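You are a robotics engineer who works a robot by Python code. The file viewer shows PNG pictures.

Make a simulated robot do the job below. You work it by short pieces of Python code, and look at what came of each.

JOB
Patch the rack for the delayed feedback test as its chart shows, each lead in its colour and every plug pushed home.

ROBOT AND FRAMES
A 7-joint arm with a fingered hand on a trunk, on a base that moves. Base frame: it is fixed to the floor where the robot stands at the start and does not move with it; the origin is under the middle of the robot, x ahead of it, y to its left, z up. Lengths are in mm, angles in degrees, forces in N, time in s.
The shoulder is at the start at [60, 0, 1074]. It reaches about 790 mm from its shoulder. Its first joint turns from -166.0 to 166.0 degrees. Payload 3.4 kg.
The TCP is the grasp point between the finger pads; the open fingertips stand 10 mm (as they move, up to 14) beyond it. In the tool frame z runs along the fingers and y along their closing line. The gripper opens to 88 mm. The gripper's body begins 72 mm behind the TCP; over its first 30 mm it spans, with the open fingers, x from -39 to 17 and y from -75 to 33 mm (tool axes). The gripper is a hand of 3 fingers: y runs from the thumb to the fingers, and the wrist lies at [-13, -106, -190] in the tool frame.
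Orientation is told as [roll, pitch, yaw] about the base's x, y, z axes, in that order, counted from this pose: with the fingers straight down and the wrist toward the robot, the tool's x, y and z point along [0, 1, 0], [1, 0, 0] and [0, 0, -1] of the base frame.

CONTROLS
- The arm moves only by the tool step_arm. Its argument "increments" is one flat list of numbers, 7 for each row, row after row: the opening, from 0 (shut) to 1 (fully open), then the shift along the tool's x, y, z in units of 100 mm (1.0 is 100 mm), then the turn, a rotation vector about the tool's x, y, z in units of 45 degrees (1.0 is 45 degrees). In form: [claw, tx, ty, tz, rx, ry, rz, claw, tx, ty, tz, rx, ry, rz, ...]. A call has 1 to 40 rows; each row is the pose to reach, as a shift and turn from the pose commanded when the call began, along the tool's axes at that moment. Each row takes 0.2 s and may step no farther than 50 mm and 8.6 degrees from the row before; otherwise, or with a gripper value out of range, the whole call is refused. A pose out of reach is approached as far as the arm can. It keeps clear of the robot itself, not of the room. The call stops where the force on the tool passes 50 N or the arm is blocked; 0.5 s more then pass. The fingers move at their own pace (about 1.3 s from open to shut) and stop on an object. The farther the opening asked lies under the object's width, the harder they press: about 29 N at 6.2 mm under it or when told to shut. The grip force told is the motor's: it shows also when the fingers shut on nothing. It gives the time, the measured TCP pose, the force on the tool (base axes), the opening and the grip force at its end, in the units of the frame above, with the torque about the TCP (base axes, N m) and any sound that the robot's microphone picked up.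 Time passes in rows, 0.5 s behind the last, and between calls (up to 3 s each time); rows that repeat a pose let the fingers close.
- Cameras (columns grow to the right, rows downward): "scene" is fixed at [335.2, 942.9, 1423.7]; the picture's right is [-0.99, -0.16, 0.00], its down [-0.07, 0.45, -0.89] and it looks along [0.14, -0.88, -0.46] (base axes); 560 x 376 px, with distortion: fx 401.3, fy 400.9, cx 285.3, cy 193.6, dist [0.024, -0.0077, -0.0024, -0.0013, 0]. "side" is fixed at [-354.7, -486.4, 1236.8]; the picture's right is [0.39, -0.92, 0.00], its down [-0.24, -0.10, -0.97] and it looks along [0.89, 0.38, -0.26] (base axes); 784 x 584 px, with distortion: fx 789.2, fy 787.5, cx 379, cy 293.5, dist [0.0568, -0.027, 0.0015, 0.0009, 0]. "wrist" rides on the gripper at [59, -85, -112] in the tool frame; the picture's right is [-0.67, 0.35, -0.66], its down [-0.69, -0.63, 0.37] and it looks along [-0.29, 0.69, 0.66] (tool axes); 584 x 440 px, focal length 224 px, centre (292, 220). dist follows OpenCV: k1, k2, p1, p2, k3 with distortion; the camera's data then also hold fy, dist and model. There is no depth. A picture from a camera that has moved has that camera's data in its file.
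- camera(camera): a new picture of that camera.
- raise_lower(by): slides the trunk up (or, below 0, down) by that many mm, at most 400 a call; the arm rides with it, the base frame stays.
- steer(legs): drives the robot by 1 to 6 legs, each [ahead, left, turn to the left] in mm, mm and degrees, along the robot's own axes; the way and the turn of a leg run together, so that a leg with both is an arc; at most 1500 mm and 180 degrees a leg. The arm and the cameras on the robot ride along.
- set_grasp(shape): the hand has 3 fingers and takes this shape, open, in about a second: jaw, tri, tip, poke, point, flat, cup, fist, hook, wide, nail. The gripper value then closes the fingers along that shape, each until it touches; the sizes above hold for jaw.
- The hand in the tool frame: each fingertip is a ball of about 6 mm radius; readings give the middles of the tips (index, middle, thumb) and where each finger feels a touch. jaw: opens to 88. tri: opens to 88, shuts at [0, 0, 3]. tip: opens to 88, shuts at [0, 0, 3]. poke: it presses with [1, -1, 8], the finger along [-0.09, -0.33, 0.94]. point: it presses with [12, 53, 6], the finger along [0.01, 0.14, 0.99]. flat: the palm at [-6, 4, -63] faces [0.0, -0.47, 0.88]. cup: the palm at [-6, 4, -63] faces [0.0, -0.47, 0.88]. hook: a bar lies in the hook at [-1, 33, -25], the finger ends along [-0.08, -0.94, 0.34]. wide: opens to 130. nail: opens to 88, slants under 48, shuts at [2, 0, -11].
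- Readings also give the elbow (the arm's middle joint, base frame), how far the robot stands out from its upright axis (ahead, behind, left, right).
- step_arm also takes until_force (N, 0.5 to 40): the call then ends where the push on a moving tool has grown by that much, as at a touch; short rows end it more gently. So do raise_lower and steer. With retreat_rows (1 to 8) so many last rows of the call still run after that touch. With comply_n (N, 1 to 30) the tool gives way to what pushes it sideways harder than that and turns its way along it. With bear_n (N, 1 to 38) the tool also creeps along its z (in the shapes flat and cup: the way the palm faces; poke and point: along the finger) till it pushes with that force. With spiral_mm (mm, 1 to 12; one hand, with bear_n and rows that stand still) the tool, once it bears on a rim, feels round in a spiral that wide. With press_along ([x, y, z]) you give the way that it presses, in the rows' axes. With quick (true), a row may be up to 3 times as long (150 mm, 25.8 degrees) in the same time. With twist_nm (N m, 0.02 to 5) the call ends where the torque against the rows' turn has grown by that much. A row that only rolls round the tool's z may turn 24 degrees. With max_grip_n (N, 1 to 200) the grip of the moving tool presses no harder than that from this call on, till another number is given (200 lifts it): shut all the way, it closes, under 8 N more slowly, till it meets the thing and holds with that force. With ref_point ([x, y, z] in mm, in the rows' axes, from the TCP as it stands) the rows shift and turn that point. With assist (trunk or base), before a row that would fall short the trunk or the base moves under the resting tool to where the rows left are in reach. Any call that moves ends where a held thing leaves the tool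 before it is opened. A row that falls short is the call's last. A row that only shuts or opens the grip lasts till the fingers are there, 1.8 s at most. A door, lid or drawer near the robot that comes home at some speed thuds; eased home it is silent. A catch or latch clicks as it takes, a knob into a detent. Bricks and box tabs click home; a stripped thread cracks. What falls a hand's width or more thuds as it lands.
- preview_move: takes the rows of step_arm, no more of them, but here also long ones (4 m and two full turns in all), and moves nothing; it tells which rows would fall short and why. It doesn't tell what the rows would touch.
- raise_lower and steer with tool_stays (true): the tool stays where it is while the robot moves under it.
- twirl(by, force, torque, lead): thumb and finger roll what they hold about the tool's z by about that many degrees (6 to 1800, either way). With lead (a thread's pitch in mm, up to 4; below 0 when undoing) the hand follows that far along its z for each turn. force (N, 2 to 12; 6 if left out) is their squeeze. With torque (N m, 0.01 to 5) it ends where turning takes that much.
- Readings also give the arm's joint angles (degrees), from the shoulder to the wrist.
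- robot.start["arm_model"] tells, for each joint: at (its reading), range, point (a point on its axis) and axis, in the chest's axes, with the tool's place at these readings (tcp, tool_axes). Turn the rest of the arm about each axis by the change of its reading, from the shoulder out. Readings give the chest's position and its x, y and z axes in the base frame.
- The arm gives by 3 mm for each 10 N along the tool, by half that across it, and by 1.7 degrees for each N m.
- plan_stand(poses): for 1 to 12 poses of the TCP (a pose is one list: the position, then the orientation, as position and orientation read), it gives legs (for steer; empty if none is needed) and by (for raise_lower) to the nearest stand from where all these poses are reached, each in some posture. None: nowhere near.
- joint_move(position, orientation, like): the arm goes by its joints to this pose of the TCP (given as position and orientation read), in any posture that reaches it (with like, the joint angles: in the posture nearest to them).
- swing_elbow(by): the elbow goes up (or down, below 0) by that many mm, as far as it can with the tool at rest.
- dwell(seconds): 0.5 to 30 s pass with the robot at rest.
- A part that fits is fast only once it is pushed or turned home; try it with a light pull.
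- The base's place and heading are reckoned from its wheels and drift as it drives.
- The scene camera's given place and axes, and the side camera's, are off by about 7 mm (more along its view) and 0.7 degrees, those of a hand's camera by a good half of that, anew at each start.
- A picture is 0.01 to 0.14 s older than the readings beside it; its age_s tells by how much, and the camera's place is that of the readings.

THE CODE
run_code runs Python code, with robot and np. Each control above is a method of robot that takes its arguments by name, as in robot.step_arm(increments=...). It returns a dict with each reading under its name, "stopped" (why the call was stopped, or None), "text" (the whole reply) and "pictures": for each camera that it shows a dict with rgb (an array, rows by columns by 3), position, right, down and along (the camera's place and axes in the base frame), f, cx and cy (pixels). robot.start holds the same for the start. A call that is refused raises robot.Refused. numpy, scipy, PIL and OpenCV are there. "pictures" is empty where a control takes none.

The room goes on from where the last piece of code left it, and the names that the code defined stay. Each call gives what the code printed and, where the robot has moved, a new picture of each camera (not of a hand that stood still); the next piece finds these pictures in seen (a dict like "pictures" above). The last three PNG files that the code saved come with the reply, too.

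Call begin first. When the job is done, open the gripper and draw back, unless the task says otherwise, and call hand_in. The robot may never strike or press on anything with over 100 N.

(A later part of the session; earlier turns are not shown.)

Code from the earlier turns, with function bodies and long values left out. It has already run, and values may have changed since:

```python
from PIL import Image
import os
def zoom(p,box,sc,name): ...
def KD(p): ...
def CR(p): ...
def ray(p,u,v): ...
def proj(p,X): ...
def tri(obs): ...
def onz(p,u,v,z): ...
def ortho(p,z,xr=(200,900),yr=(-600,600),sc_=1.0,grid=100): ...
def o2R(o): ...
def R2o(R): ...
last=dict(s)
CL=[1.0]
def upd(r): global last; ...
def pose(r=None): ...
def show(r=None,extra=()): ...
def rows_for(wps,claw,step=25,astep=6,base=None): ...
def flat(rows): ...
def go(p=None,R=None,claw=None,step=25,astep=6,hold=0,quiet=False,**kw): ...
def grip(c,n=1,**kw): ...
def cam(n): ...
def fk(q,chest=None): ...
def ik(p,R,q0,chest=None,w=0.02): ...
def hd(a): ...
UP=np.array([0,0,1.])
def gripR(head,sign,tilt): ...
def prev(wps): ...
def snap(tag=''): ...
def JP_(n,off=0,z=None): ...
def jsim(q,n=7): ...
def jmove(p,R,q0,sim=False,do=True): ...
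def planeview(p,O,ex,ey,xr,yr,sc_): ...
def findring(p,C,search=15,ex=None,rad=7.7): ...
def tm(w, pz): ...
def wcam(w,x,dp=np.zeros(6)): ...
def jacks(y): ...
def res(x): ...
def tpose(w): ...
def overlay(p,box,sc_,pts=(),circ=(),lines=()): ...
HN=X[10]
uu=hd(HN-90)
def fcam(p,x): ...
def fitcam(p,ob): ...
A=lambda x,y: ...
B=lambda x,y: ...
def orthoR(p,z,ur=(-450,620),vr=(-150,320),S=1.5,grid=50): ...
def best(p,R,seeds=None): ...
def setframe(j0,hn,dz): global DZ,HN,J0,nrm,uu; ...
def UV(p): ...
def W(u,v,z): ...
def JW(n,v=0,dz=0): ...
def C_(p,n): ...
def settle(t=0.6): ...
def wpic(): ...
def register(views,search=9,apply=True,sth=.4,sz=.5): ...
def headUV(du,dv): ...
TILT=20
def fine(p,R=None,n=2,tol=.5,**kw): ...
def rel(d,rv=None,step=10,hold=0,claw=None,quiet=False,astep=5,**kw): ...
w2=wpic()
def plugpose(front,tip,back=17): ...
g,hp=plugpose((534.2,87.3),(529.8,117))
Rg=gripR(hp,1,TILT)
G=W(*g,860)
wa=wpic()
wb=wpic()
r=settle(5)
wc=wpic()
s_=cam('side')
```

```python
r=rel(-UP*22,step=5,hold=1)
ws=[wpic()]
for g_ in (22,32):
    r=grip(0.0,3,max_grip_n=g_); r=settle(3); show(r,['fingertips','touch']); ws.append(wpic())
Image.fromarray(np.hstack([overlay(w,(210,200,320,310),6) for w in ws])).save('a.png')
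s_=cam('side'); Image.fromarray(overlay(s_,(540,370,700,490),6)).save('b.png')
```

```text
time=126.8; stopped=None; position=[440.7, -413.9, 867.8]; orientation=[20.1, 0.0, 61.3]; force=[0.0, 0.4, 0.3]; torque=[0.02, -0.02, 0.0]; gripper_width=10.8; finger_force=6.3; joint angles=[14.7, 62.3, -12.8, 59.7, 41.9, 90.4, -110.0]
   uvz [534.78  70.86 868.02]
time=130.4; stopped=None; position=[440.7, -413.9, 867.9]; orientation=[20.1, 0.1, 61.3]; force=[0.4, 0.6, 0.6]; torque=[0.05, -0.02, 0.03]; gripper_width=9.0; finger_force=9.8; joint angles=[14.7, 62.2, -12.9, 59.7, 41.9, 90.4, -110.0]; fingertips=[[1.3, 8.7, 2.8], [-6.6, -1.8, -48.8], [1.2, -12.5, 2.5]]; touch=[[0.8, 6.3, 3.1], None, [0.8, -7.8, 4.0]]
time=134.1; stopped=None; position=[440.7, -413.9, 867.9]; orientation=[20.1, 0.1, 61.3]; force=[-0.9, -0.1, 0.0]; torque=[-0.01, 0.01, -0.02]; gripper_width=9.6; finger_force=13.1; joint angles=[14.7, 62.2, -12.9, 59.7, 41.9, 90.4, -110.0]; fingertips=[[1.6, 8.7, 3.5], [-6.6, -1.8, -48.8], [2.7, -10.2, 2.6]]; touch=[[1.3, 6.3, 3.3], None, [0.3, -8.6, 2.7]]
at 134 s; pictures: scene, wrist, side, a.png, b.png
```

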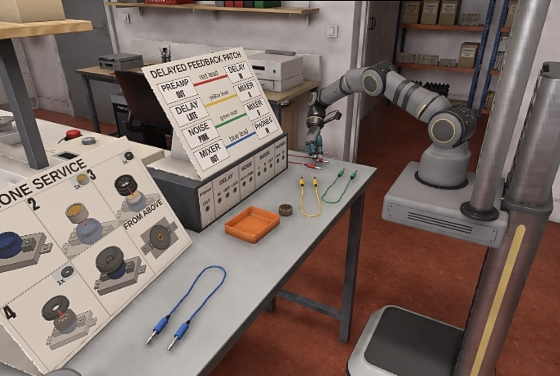

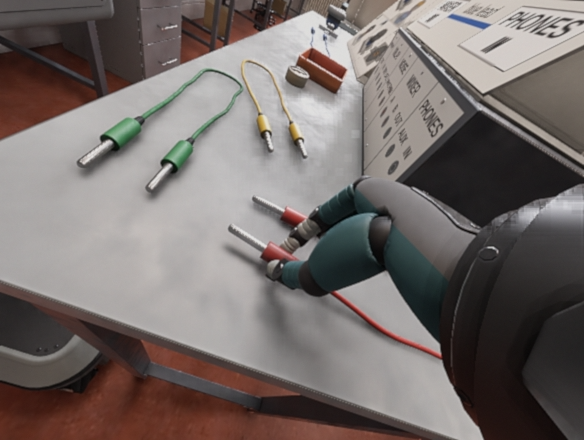

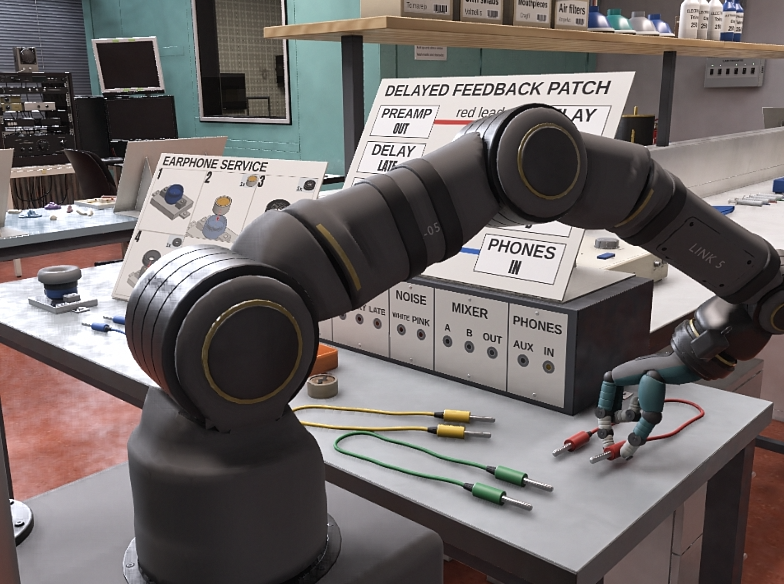

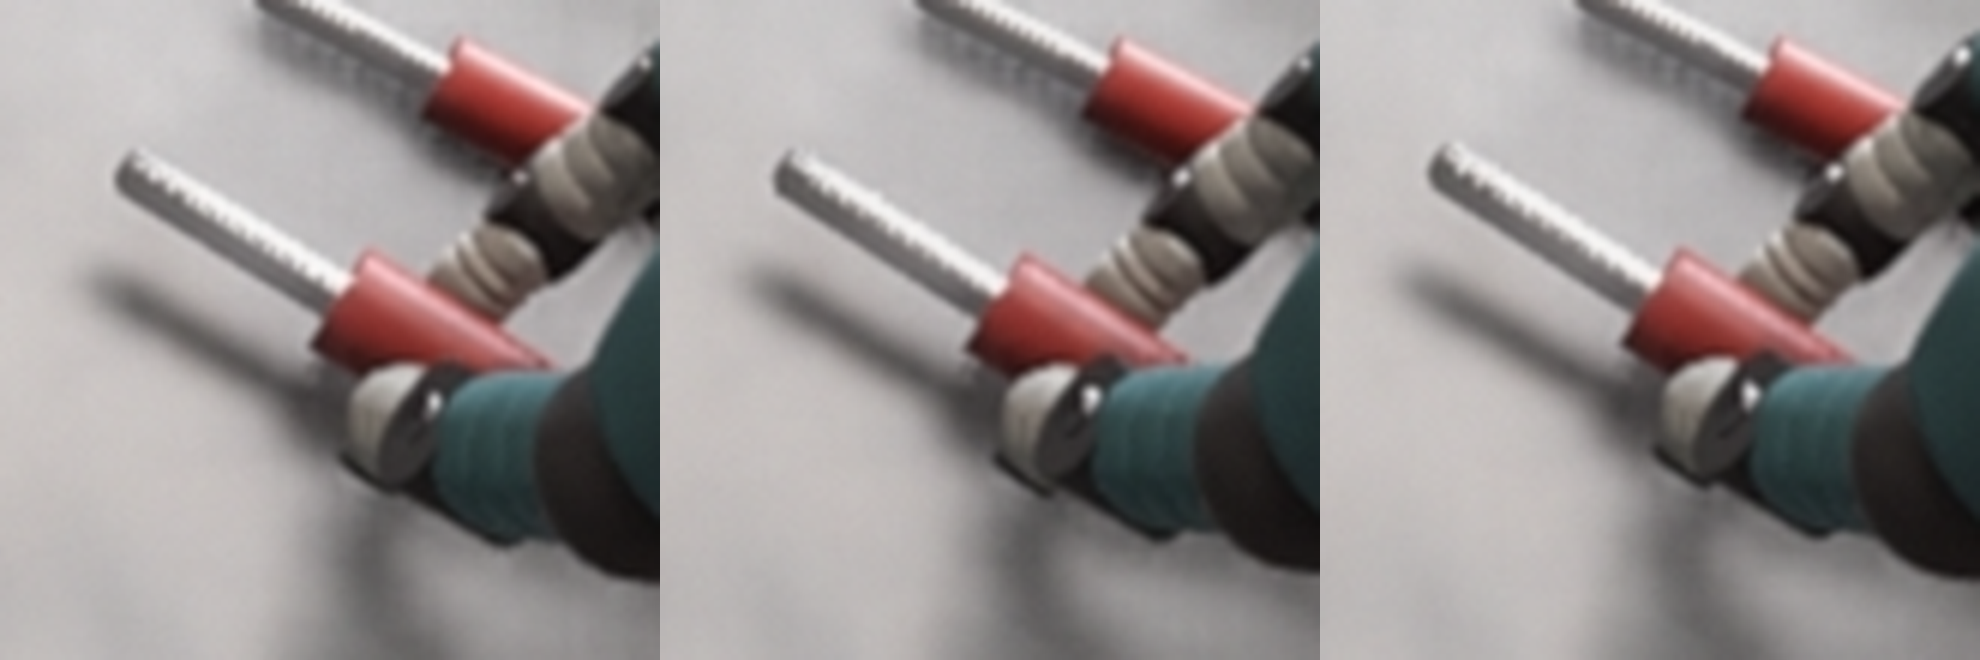

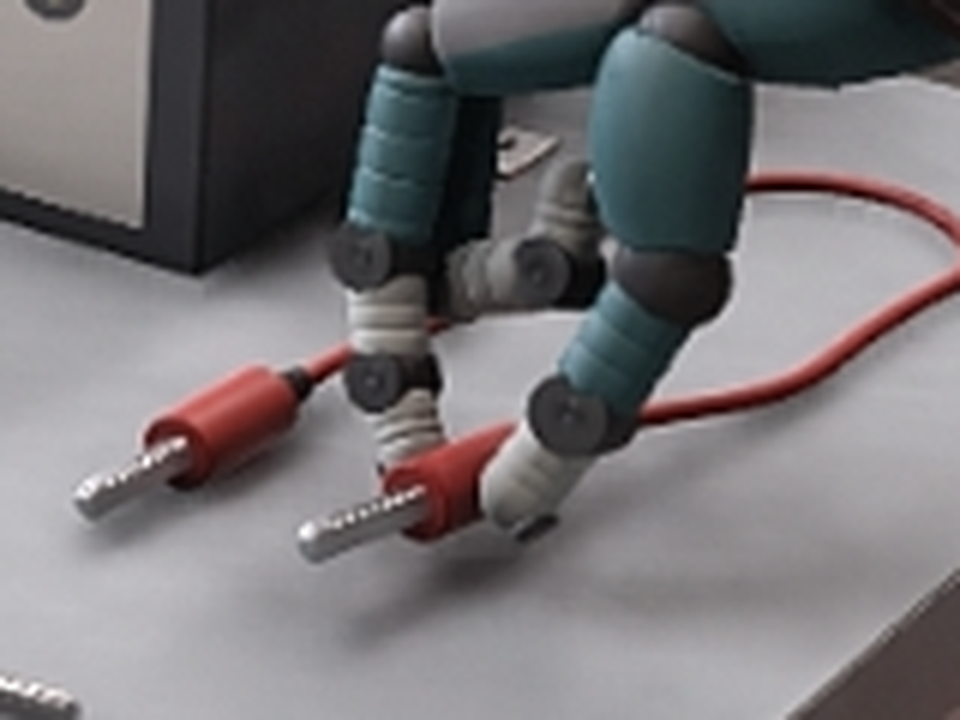

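```python
def RH(a,tilt=None,sign=1): return gripR(HN+a,sign,TILT if tilt is None else tilt)
prev([(W(520,95,980),RH(150)),(W(480,95,1080),RH(100)),(W(455,100,1200),RH(90)),(W(455,110,1345),RH(90))])
go(W(520,95,980),RH(150),step=12,astep=3)
go(W(480,95,1080),RH(100),step=12,astep=3)
```

```text
every row is in reach
fingertips at the last pose, as now bent (base frame): [[439.0, -328.0, 1343.0], [420.0, -349.0, 1388.0], [421.0, -322.0, 1344.0]]
time=136.6; stopped=None; position=[423.2, -392.6, 979.9]; orientation=[20.1, -0.2, 40.0]; force=[-0.1, 0.2, -0.2]; torque=[0.0, -0.03, 0.0]; gripper_width=9.6; finger_force=12.8; joint angles=[13.8, 35.4, -15.1, 84.7, 47.1, 83.8, -96.0]
time=140.7; stopped=None; position=[435.5, -354.7, 1080.2]; orientation=[20.1, -0.2, -9.9]; force=[0.6, -0.1, 0.6]; torque=[0.02, -0.04, -0.01]; gripper_width=9.5; finger_force=13.3; joint angles=[0.4, 0.4, -20.1, 111.9, 44.9, 50.4, -48.0]
at 141 s; pictures: scene, wrist, side
```

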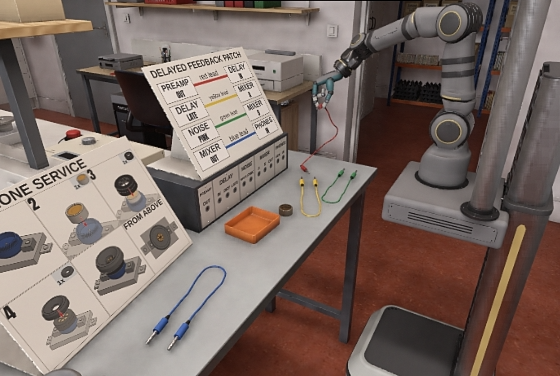

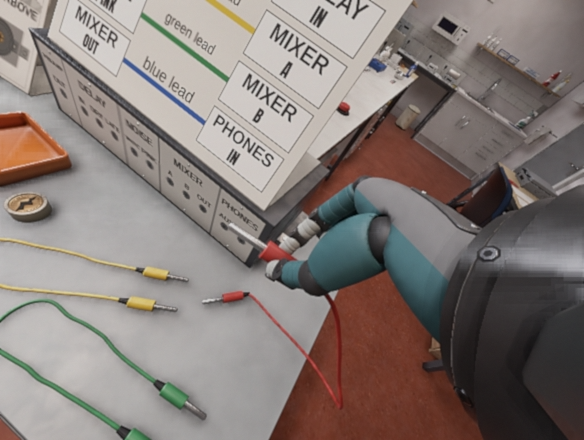

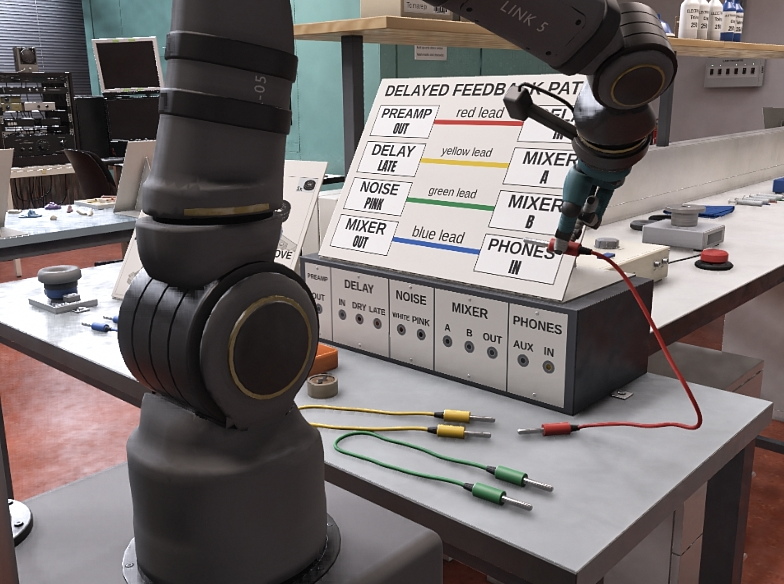

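```python
go(W(470,100,1200),RH(90),step=10,astep=3)
a=cam('side')
go(W(460,110,1290),RH(90),step=8,astep=3)
b=cam('side')
Image.fromarray(np.hstack([a['rgb'][:520,380:],b['rgb'][:520,380:]])).save('a.png')
```

```text
time=145.1; stopped=None; position=[437.0, -340.9, 1198.8]; orientation=[19.9, 0.2, -19.9]; force=[0.2, -0.3, -0.8]; torque=[-0.01, 0.02, 0.02]; gripper_width=9.5; finger_force=12.9; joint angles=[-0.3, -7.9, -14.9, 98.3, 26.9, 58.6, -16.2]
time=148.1; stopped=None; position=[428.4, -333.1, 1290.9]; orientation=[19.8, 0.2, -20.0]; force=[-0.6, 0.3, 0.2]; torque=[-0.01, -0.02, -0.05]; gripper_width=9.1; finger_force=13.4; joint angles=[0.0, -5.2, -14.2, 78.4, 24.0, 74.0, -7.7]
at 148 s; pictures: scene, wrist, side, a.png
```

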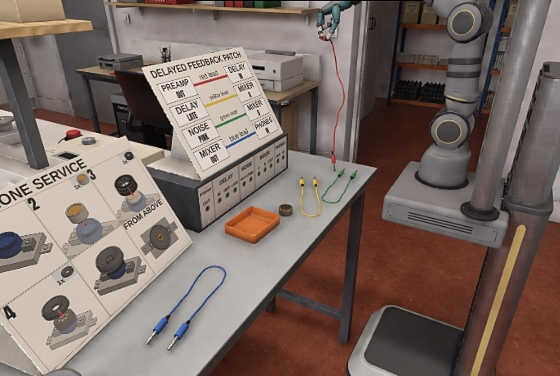

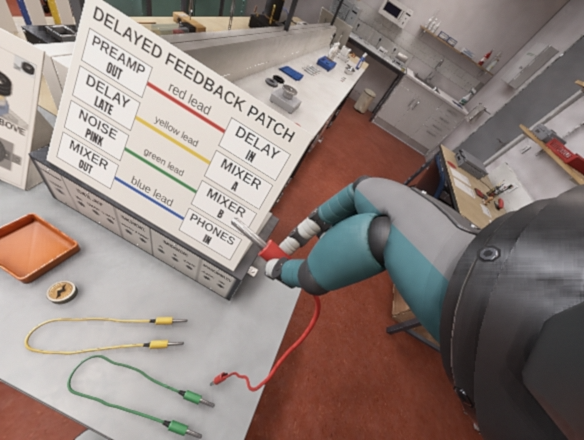

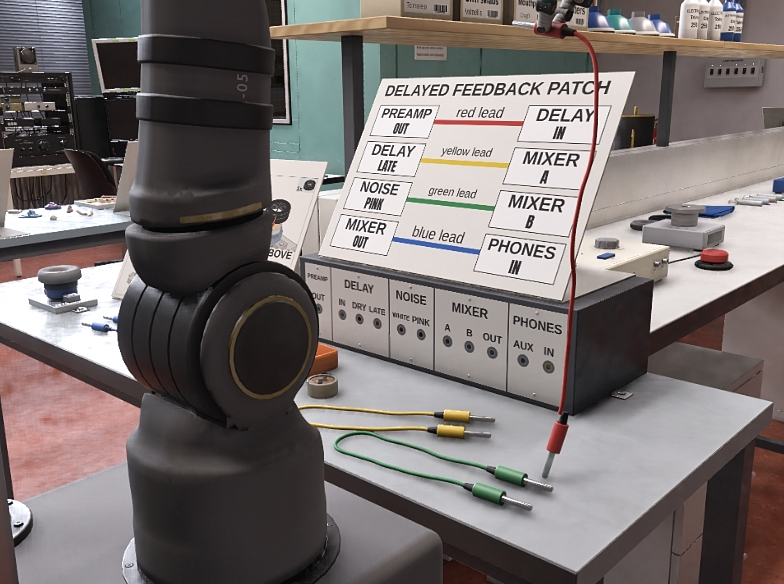

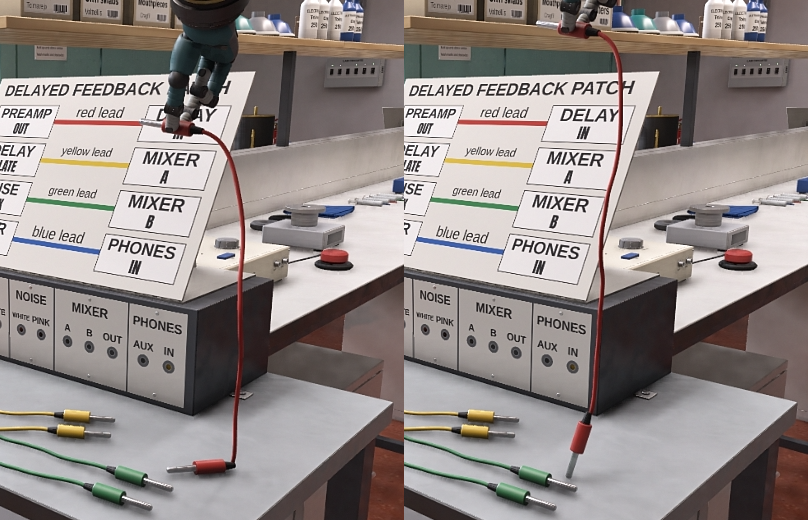

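```python
go(W(460,125,1348),RH(90),step=6,astep=3); settle(2)
a=cam('side')
r=upd(robot.steer(legs=[[0,200,0]],until_force=8)); show(r,['robot x, y, heading'])
b=cam('side')
Image.fromarray(np.hstack([a['rgb'][:520,300:],b['rgb'][:520,200:]])).save('a.png')
```

```text
time=153.4; stopped=None; position=[416.3, -324.1, 1345.6]; orientation=[20.0, -0.4, -20.0]; force=[0.9, -0.2, -0.8]; torque=[0.02, 0.0, -0.02]; gripper_width=9.1; finger_force=13.1; joint angles=[0.5, -2.2, -14.8, 63.7, 24.7, 84.6, -3.5]
time=160.2; stopped=None; position=[484.3, -132.9, 1345.0]; orientation=[19.9, -0.4, -19.7]; force=[-0.1, 0.0, 0.4]; torque=[0.0, 0.01, 0.03]; gripper_width=9.0; finger_force=13.0; joint angles=[0.5, -2.1, -14.8, 63.7, 24.8, 84.6, -3.6]; robot x, y, heading=[74.6, 15.2, -19.8]
at 160 s; pictures: scene, wrist, side, a.png
```

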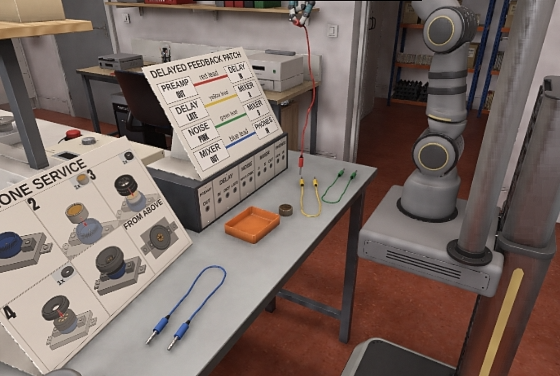

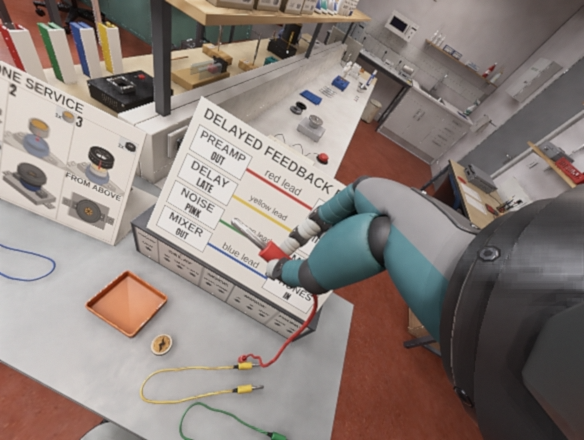

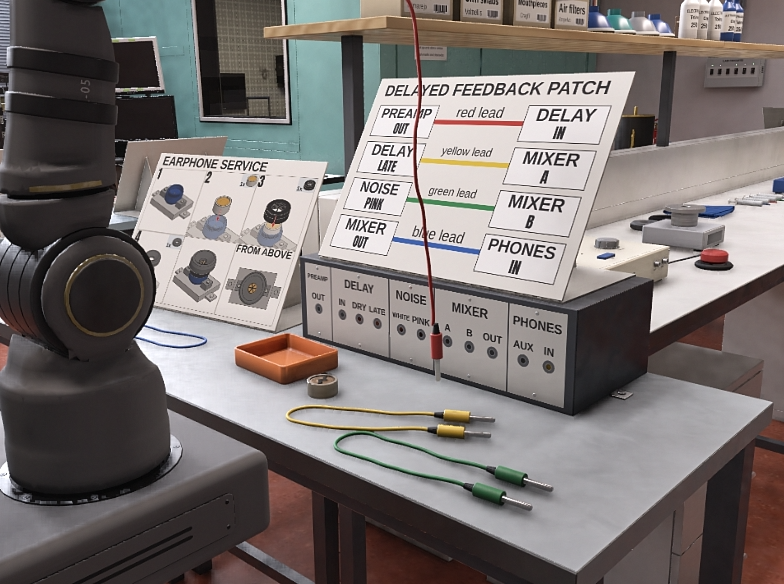

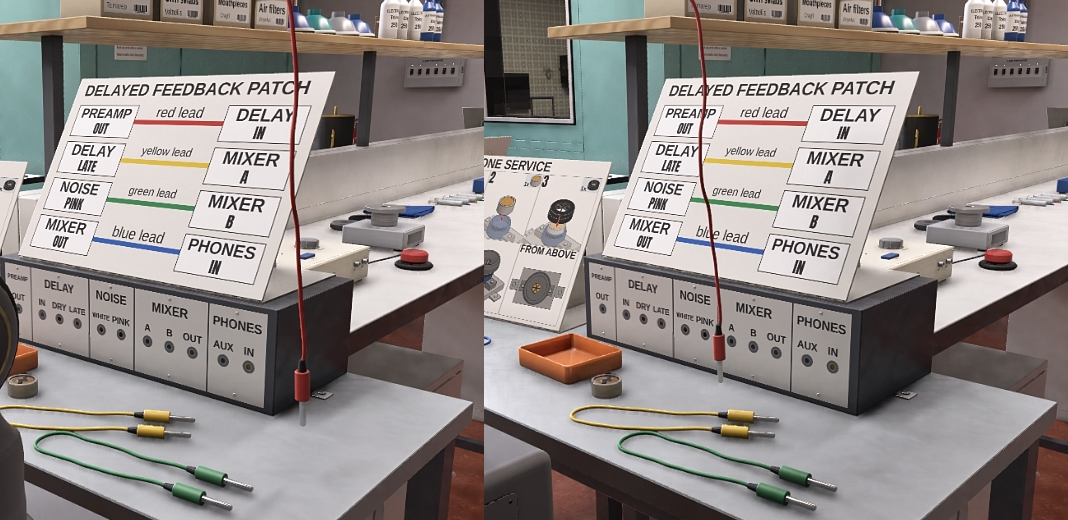

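```python
r=upd(robot.steer(legs=[[0,220,0]],until_force=8)); show(r,['robot x, y, heading']); print(UV([*r['robot x, y, heading'][:2],0]),UV(pose()[0]))
prev([(W(-65,70,1348),RH(0))])
```

```text
time=168.5; stopped=None; position=[560.6, 77.3, 1345.1]; orientation=[19.9, -0.4, -19.7]; force=[0.2, -0.1, -1.1]; torque=[0.03, 0.0, -0.03]; gripper_width=8.6; finger_force=13.2; joint angles=[0.5, -2.1, -14.8, 63.7, 24.8, 84.6, -3.6]; robot x, y, heading=[152.1, 225.7, -19.8]
[ 32.31 560.66   0.22] [  32.18  126.04 1345.32]
would fall short: row 5 (row 5: joint 6 at its end (1 is at the shoulder); short by 16.0 mm and 12.0 degrees; no clear posture reaches the last pose from here; it does with the base 200.0 mm ahead and 0.0 to the left; it does with the tool turned by [11.0, -27.0, 7.0] degrees about the base axes; with assist the robot looks for a place from which the rows are in reach)
fingertips at the last pose, as now bent (base frame): [[646.0, 138.0, 1347.0], [625.0, 159.0, 1393.0], [652.0, 158.0, 1348.0]]
at 169 s; pictures: scene, wrist, side
```

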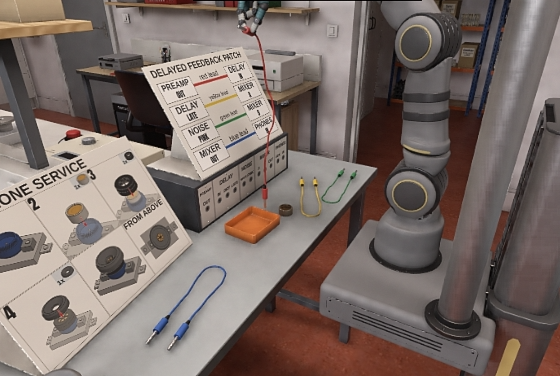

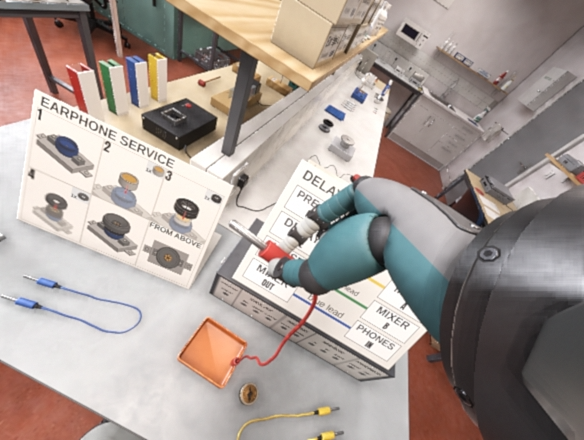

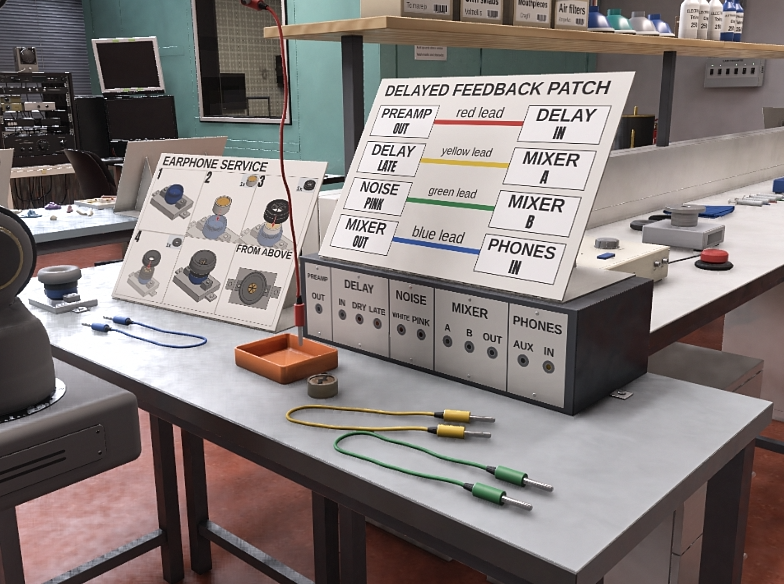

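```python
prev([(W(-107,62,1345),RH(75)),(W(-107,62,1305),RH(70))])
go(W(-110,66,1345),RH(75),step=6,astep=2); settle(2)
go(W(-110,64,1305),RH(70),step=6,astep=2); settle(2)
a=C_(cam('side'),'side'); b=C_(cam('scene'),'scene')
pts=[(W(-65,80,851),(0,255,0))]
Image.fromarray(np.hstack([overlay(a,(150,220,330,400),4,pts),overlay(b,(150,140,330,320),4,pts)])).save('a.png')
```

```text
every row is in reach
fingertips at the last pose, as now bent (base frame): [[676.0, 182.0, 1304.0], [652.0, 169.0, 1350.0], [664.0, 197.0, 1306.0]]
time=177.8; stopped=None; position=[665.0, 189.7, 1346.8]; orientation=[20.2, 0.2, -34.8]; force=[0.2, 0.3, -0.5]; torque=[-0.01, -0.01, 0.01]; gripper_width=9.0; finger_force=13.2; joint angles=[-16.5, 10.8, -0.3, 47.8, -4.4, 80.4, 37.3]
time=180.6; stopped=stopped in row 1: the held thing left the tool; the commanded pose is now the measured one; position=[664.9, 189.5, 1346.6]; orientation=[20.2, 0.1, -34.8]; force=[-0.8, 0.2, -0.2]; torque=[0.04, -0.02, 0.02]; gripper_width=0.0; finger_force=29.3; joint angles=[-16.5, 10.7, -0.3, 48.0, -4.5, 80.3, 37.3]
at 183 s; pictures: scene, wrist, side, a.png
```

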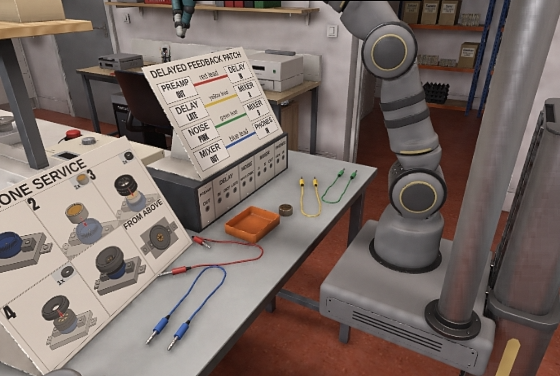

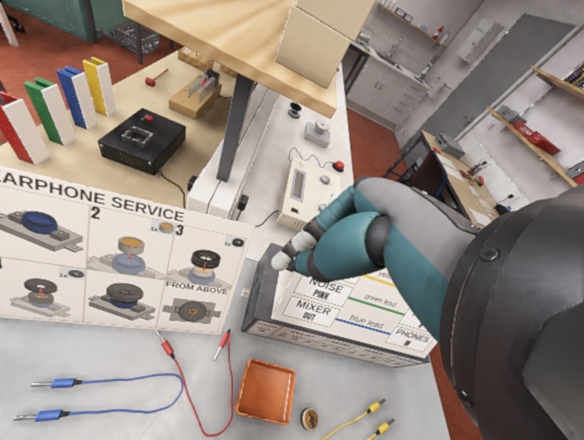

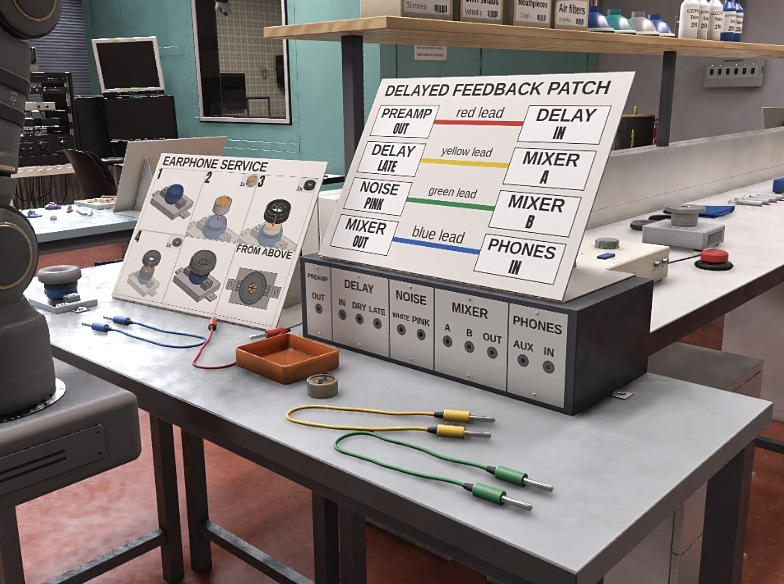

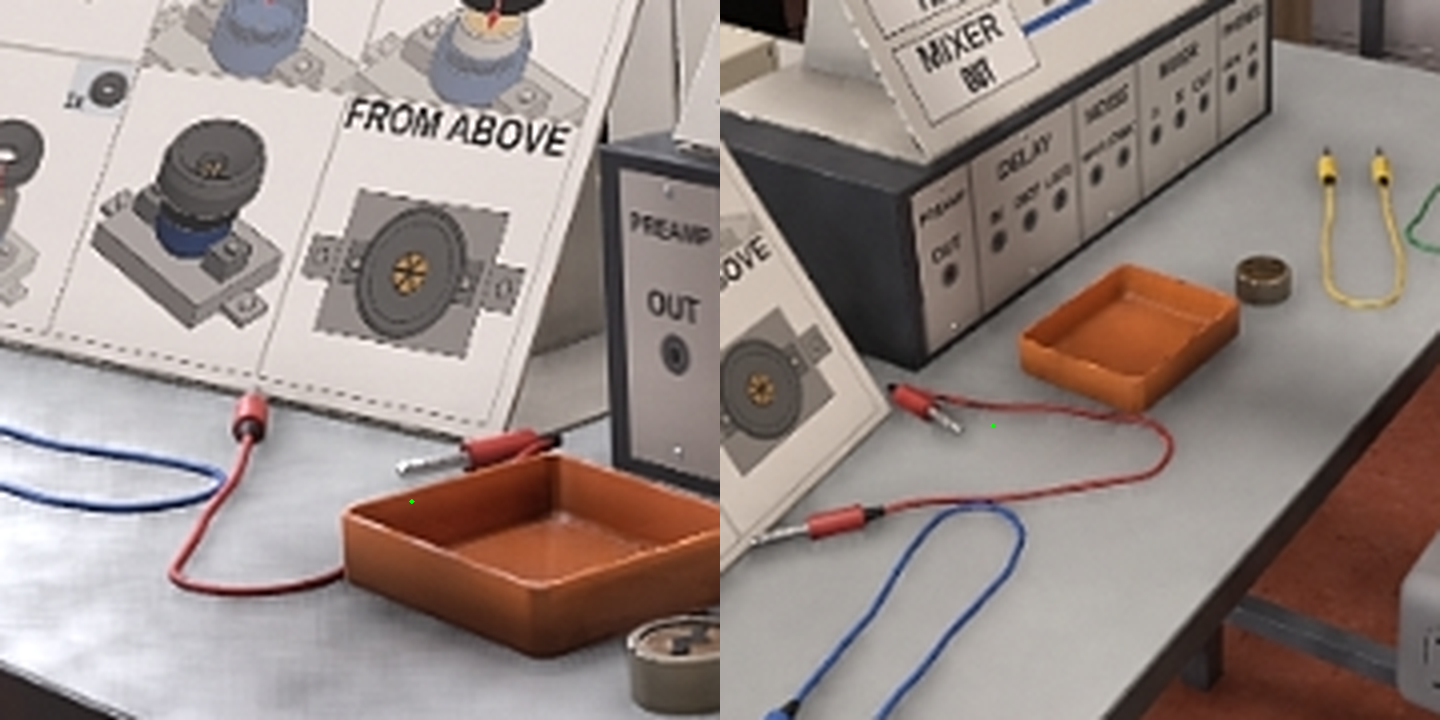

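```python
fs=sorted(os.listdir('pics')); print(len(fs),fs[-40:])
```

```text
336 ['182_side.json', '182_side.png', '182_wrist.json', '182_wrist.png', '184_side.json', '184_side.png', '186_side.json', '186_side.png', '187_scene.json', '187_scene.png', '187_side.json', '187_side.png', '187_wrist.json', '187_wrist.png', '190_side.json', '190_side.png', '192_side.json', '192_side.png', '193_scene.json', '193_scene.png', '193_side.json', '193_side.png', '193_wrist.json', '193_wrist.png', '196_scene.json', '196_scene.png', '196_side.json', '196_side.png', '196_wrist.json', '196_wrist.png', '202_side.json', '202_side.png', '203_scene.json', '203_scene.png', '204_scene.json', '204_scene.png', '204_side.json', '204_side.png', '204_wrist.json', '204_wrist.png']
at 183 s; pictures: none, as the robot has not moved
```

```python
wf=[f for f in fs if f.endswith('wrist.png')][-8:-1]; print(wf)
ims=[]
for f_ in wf:
    im=np.array(Image.open('pics/'+f_).convert('RGB').crop((220,205,310,295)).resize((540,540),Image.LANCZOS)); im[::60,::3]=(0,255,0); im[::3,::60]=(0,255,0); ims.append(im)
ims=ims[-6:]
Image.fromarray(np.vstack([np.hstack(ims[:3]),np.hstack(ims[3:])])).save('a.png')
```

```text
['173_wrist.png', '176_wrist.png', '178_wrist.png', '182_wrist.png', '187_wrist.png', '193_wrist.png', '196_wrist.png']
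at 183 s; pictures: a.png
```

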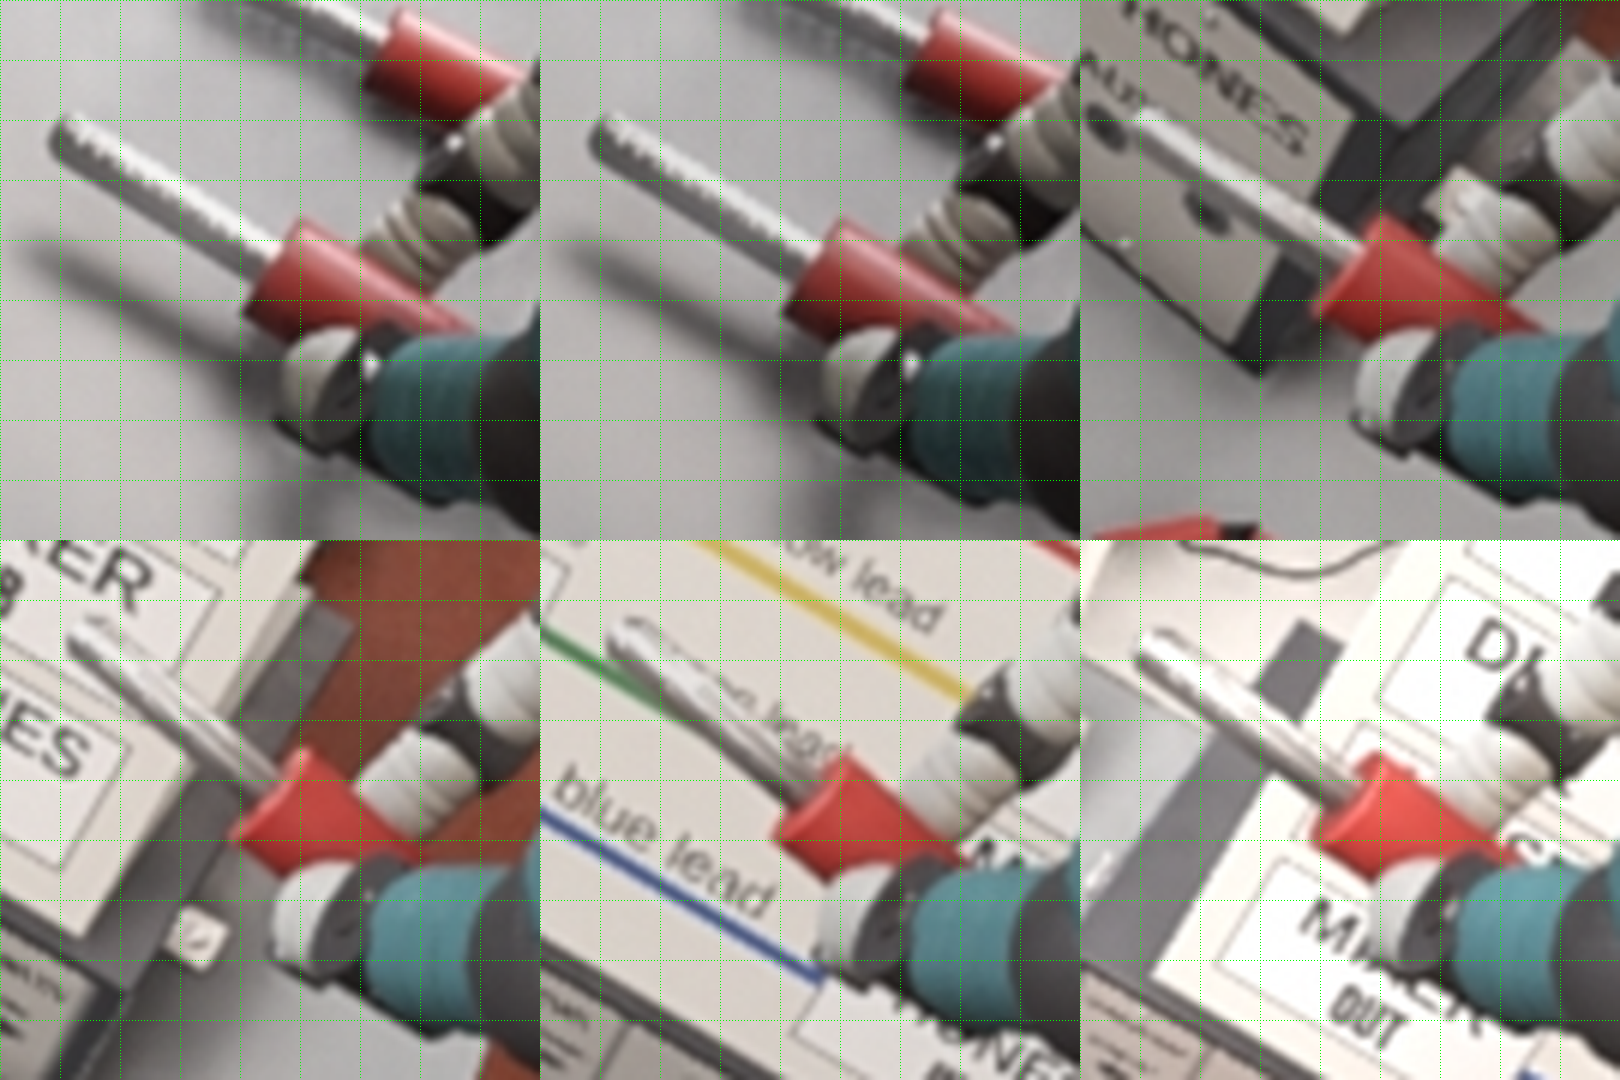

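```python
CL[0]=0.33
go(W(-60,150,1100),RH(90,0))
go(W(-40,130,980),RH(90,0)); settle(); w1=wpic()
Image.fromarray(planeview(w1,JW('PRE_OUT'),uu,-UP,(-40,300),(-30,30),3)).save('b.png')
Image.fromarray(orthoR(w1,858,(-260,60),(-20,260),4,20)).save('a.png')
```

```text
time=187.8; stopped=None; position=[569.4, 172.9, 1100.9]; orientation=[0.0, -0.2, -19.9]; force=[0.5, -0.5, 0.3]; torque=[0.01, 0.02, -0.01]; gripper_width=27.6; finger_force=0.0; joint angles=[-15.6, -18.5, 1.6, 123.6, -15.2, 40.1, 26.0]
time=189.3; stopped=None; position=[580.5, 144.8, 979.6]; orientation=[0.0, -0.1, -19.9]; force=[-0.5, 0.6, 0.2]; torque=[0.03, -0.06, 0.0]; gripper_width=27.6; finger_force=0.1; joint angles=[-8.7, -4.6, 3.2, 134.6, -27.1, 15.2, 36.2]
at 190 s; pictures: scene, wrist, side, b.png, a.png
```

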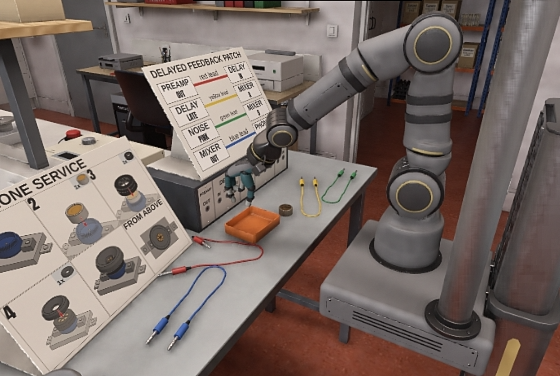

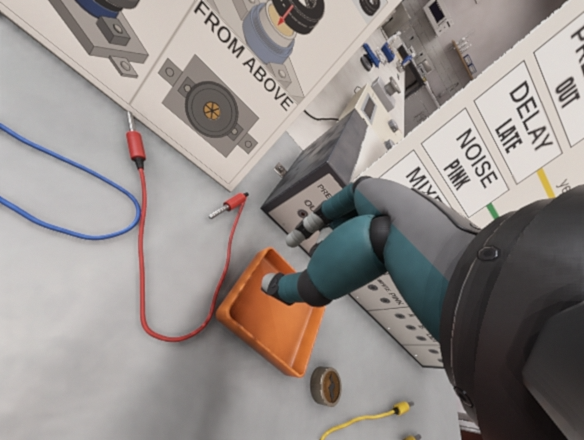

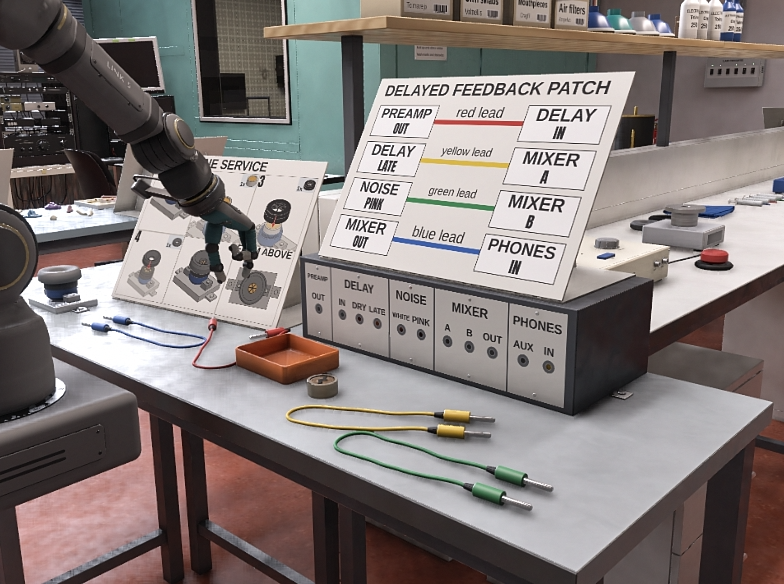

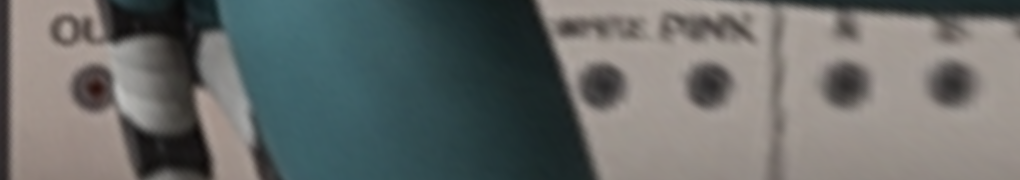

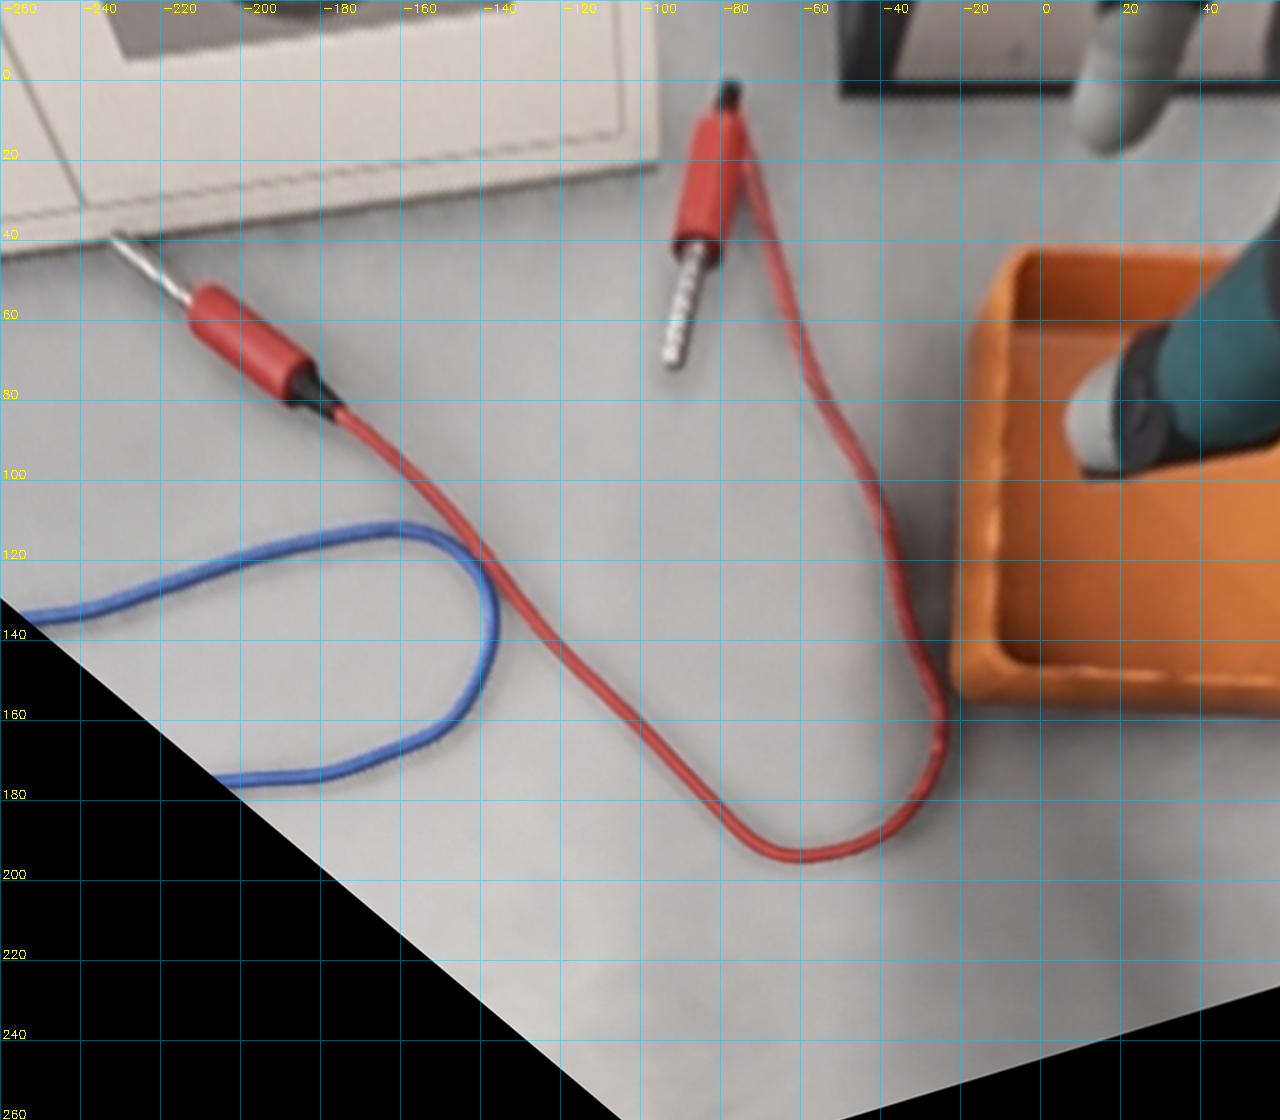

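```python
go(W(150,110,960),RH(90,0)); settle(); w2=wpic()
register([(w1,['WHITE','PINK','A']),(w2,['PRE_OUT','D_IN','D_DRY','D_LATE'])],search=13)
go(W(-100,130,960),RH(60,10))
go(W(-150,100,925),RH(50)); settle(); w3=wpic()
Image.fromarray(np.hstack([orthoR(w,858,(-240,-150),(20,110),8,10) for w in (w1,w3)])).save('a.png')
Image.fromarray(planeview(w2,JW('PRE_OUT'),uu,-UP,(-40,300),(-30,30),3)).save('b.png')
```

```text
time=192.1; stopped=None; position=[535.6, -38.1, 958.5]; orientation=[0.2, 0.1, -19.8]; force=[0.4, -0.1, -0.5]; torque=[-0.01, 0.03, 0.01]; gripper_width=27.6; finger_force=0.1; joint angles=[-1.5, 7.8, -27.1, 125.9, 56.5, 21.7, -73.1]
  WHITE -9.6 -1.0 0.25;  PINK -10.1 -1.1 0.24;  A -10.5 -1.1 0.21;  PRE_OUT -6.9 -0.1 0.29;  D_IN -6.8 -0.2 0.31;  D_DRY -6.8 -0.2 0.31;  D_LATE -6.8 -0.2 0.31;
 shift u,v,z,deg -7.061517093933678 -1.575748044298571 -0.6961343539197101 0.3771037523185581 rms px 0.16296983093208098

 shift u,v,z,deg -0.006105008278297386 -0.02196080292353073 -0.015005992586317103 -0.0008655458014251744 rms px 0.16553270643432716
time=195.5; stopped=None; position=[605.7, 208.9, 958.1]; orientation=[10.2, -0.6, -49.3]; force=[-0.6, 0.6, -0.2]; torque=[-0.01, -0.04, 0.02]; gripper_width=27.6; finger_force=0.1; joint angles=[-29.6, 4.6, 0.5, 130.3, -61.1, 31.3, 113.2]
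time=197.1; stopped=None; position=[647.5, 245.1, 922.8]; orientation=[19.9, 0.1, -59.8]; force=[0.6, 0.8, -0.3]; torque=[-0.04, -0.01, 0.02]; gripper_width=27.6; finger_force=0.0; joint angles=[-40.4, 17.9, -5.2, 122.8, -71.3, 31.2, 143.4]
at 198 s; pictures: scene, wrist, side, a.png, b.png
```

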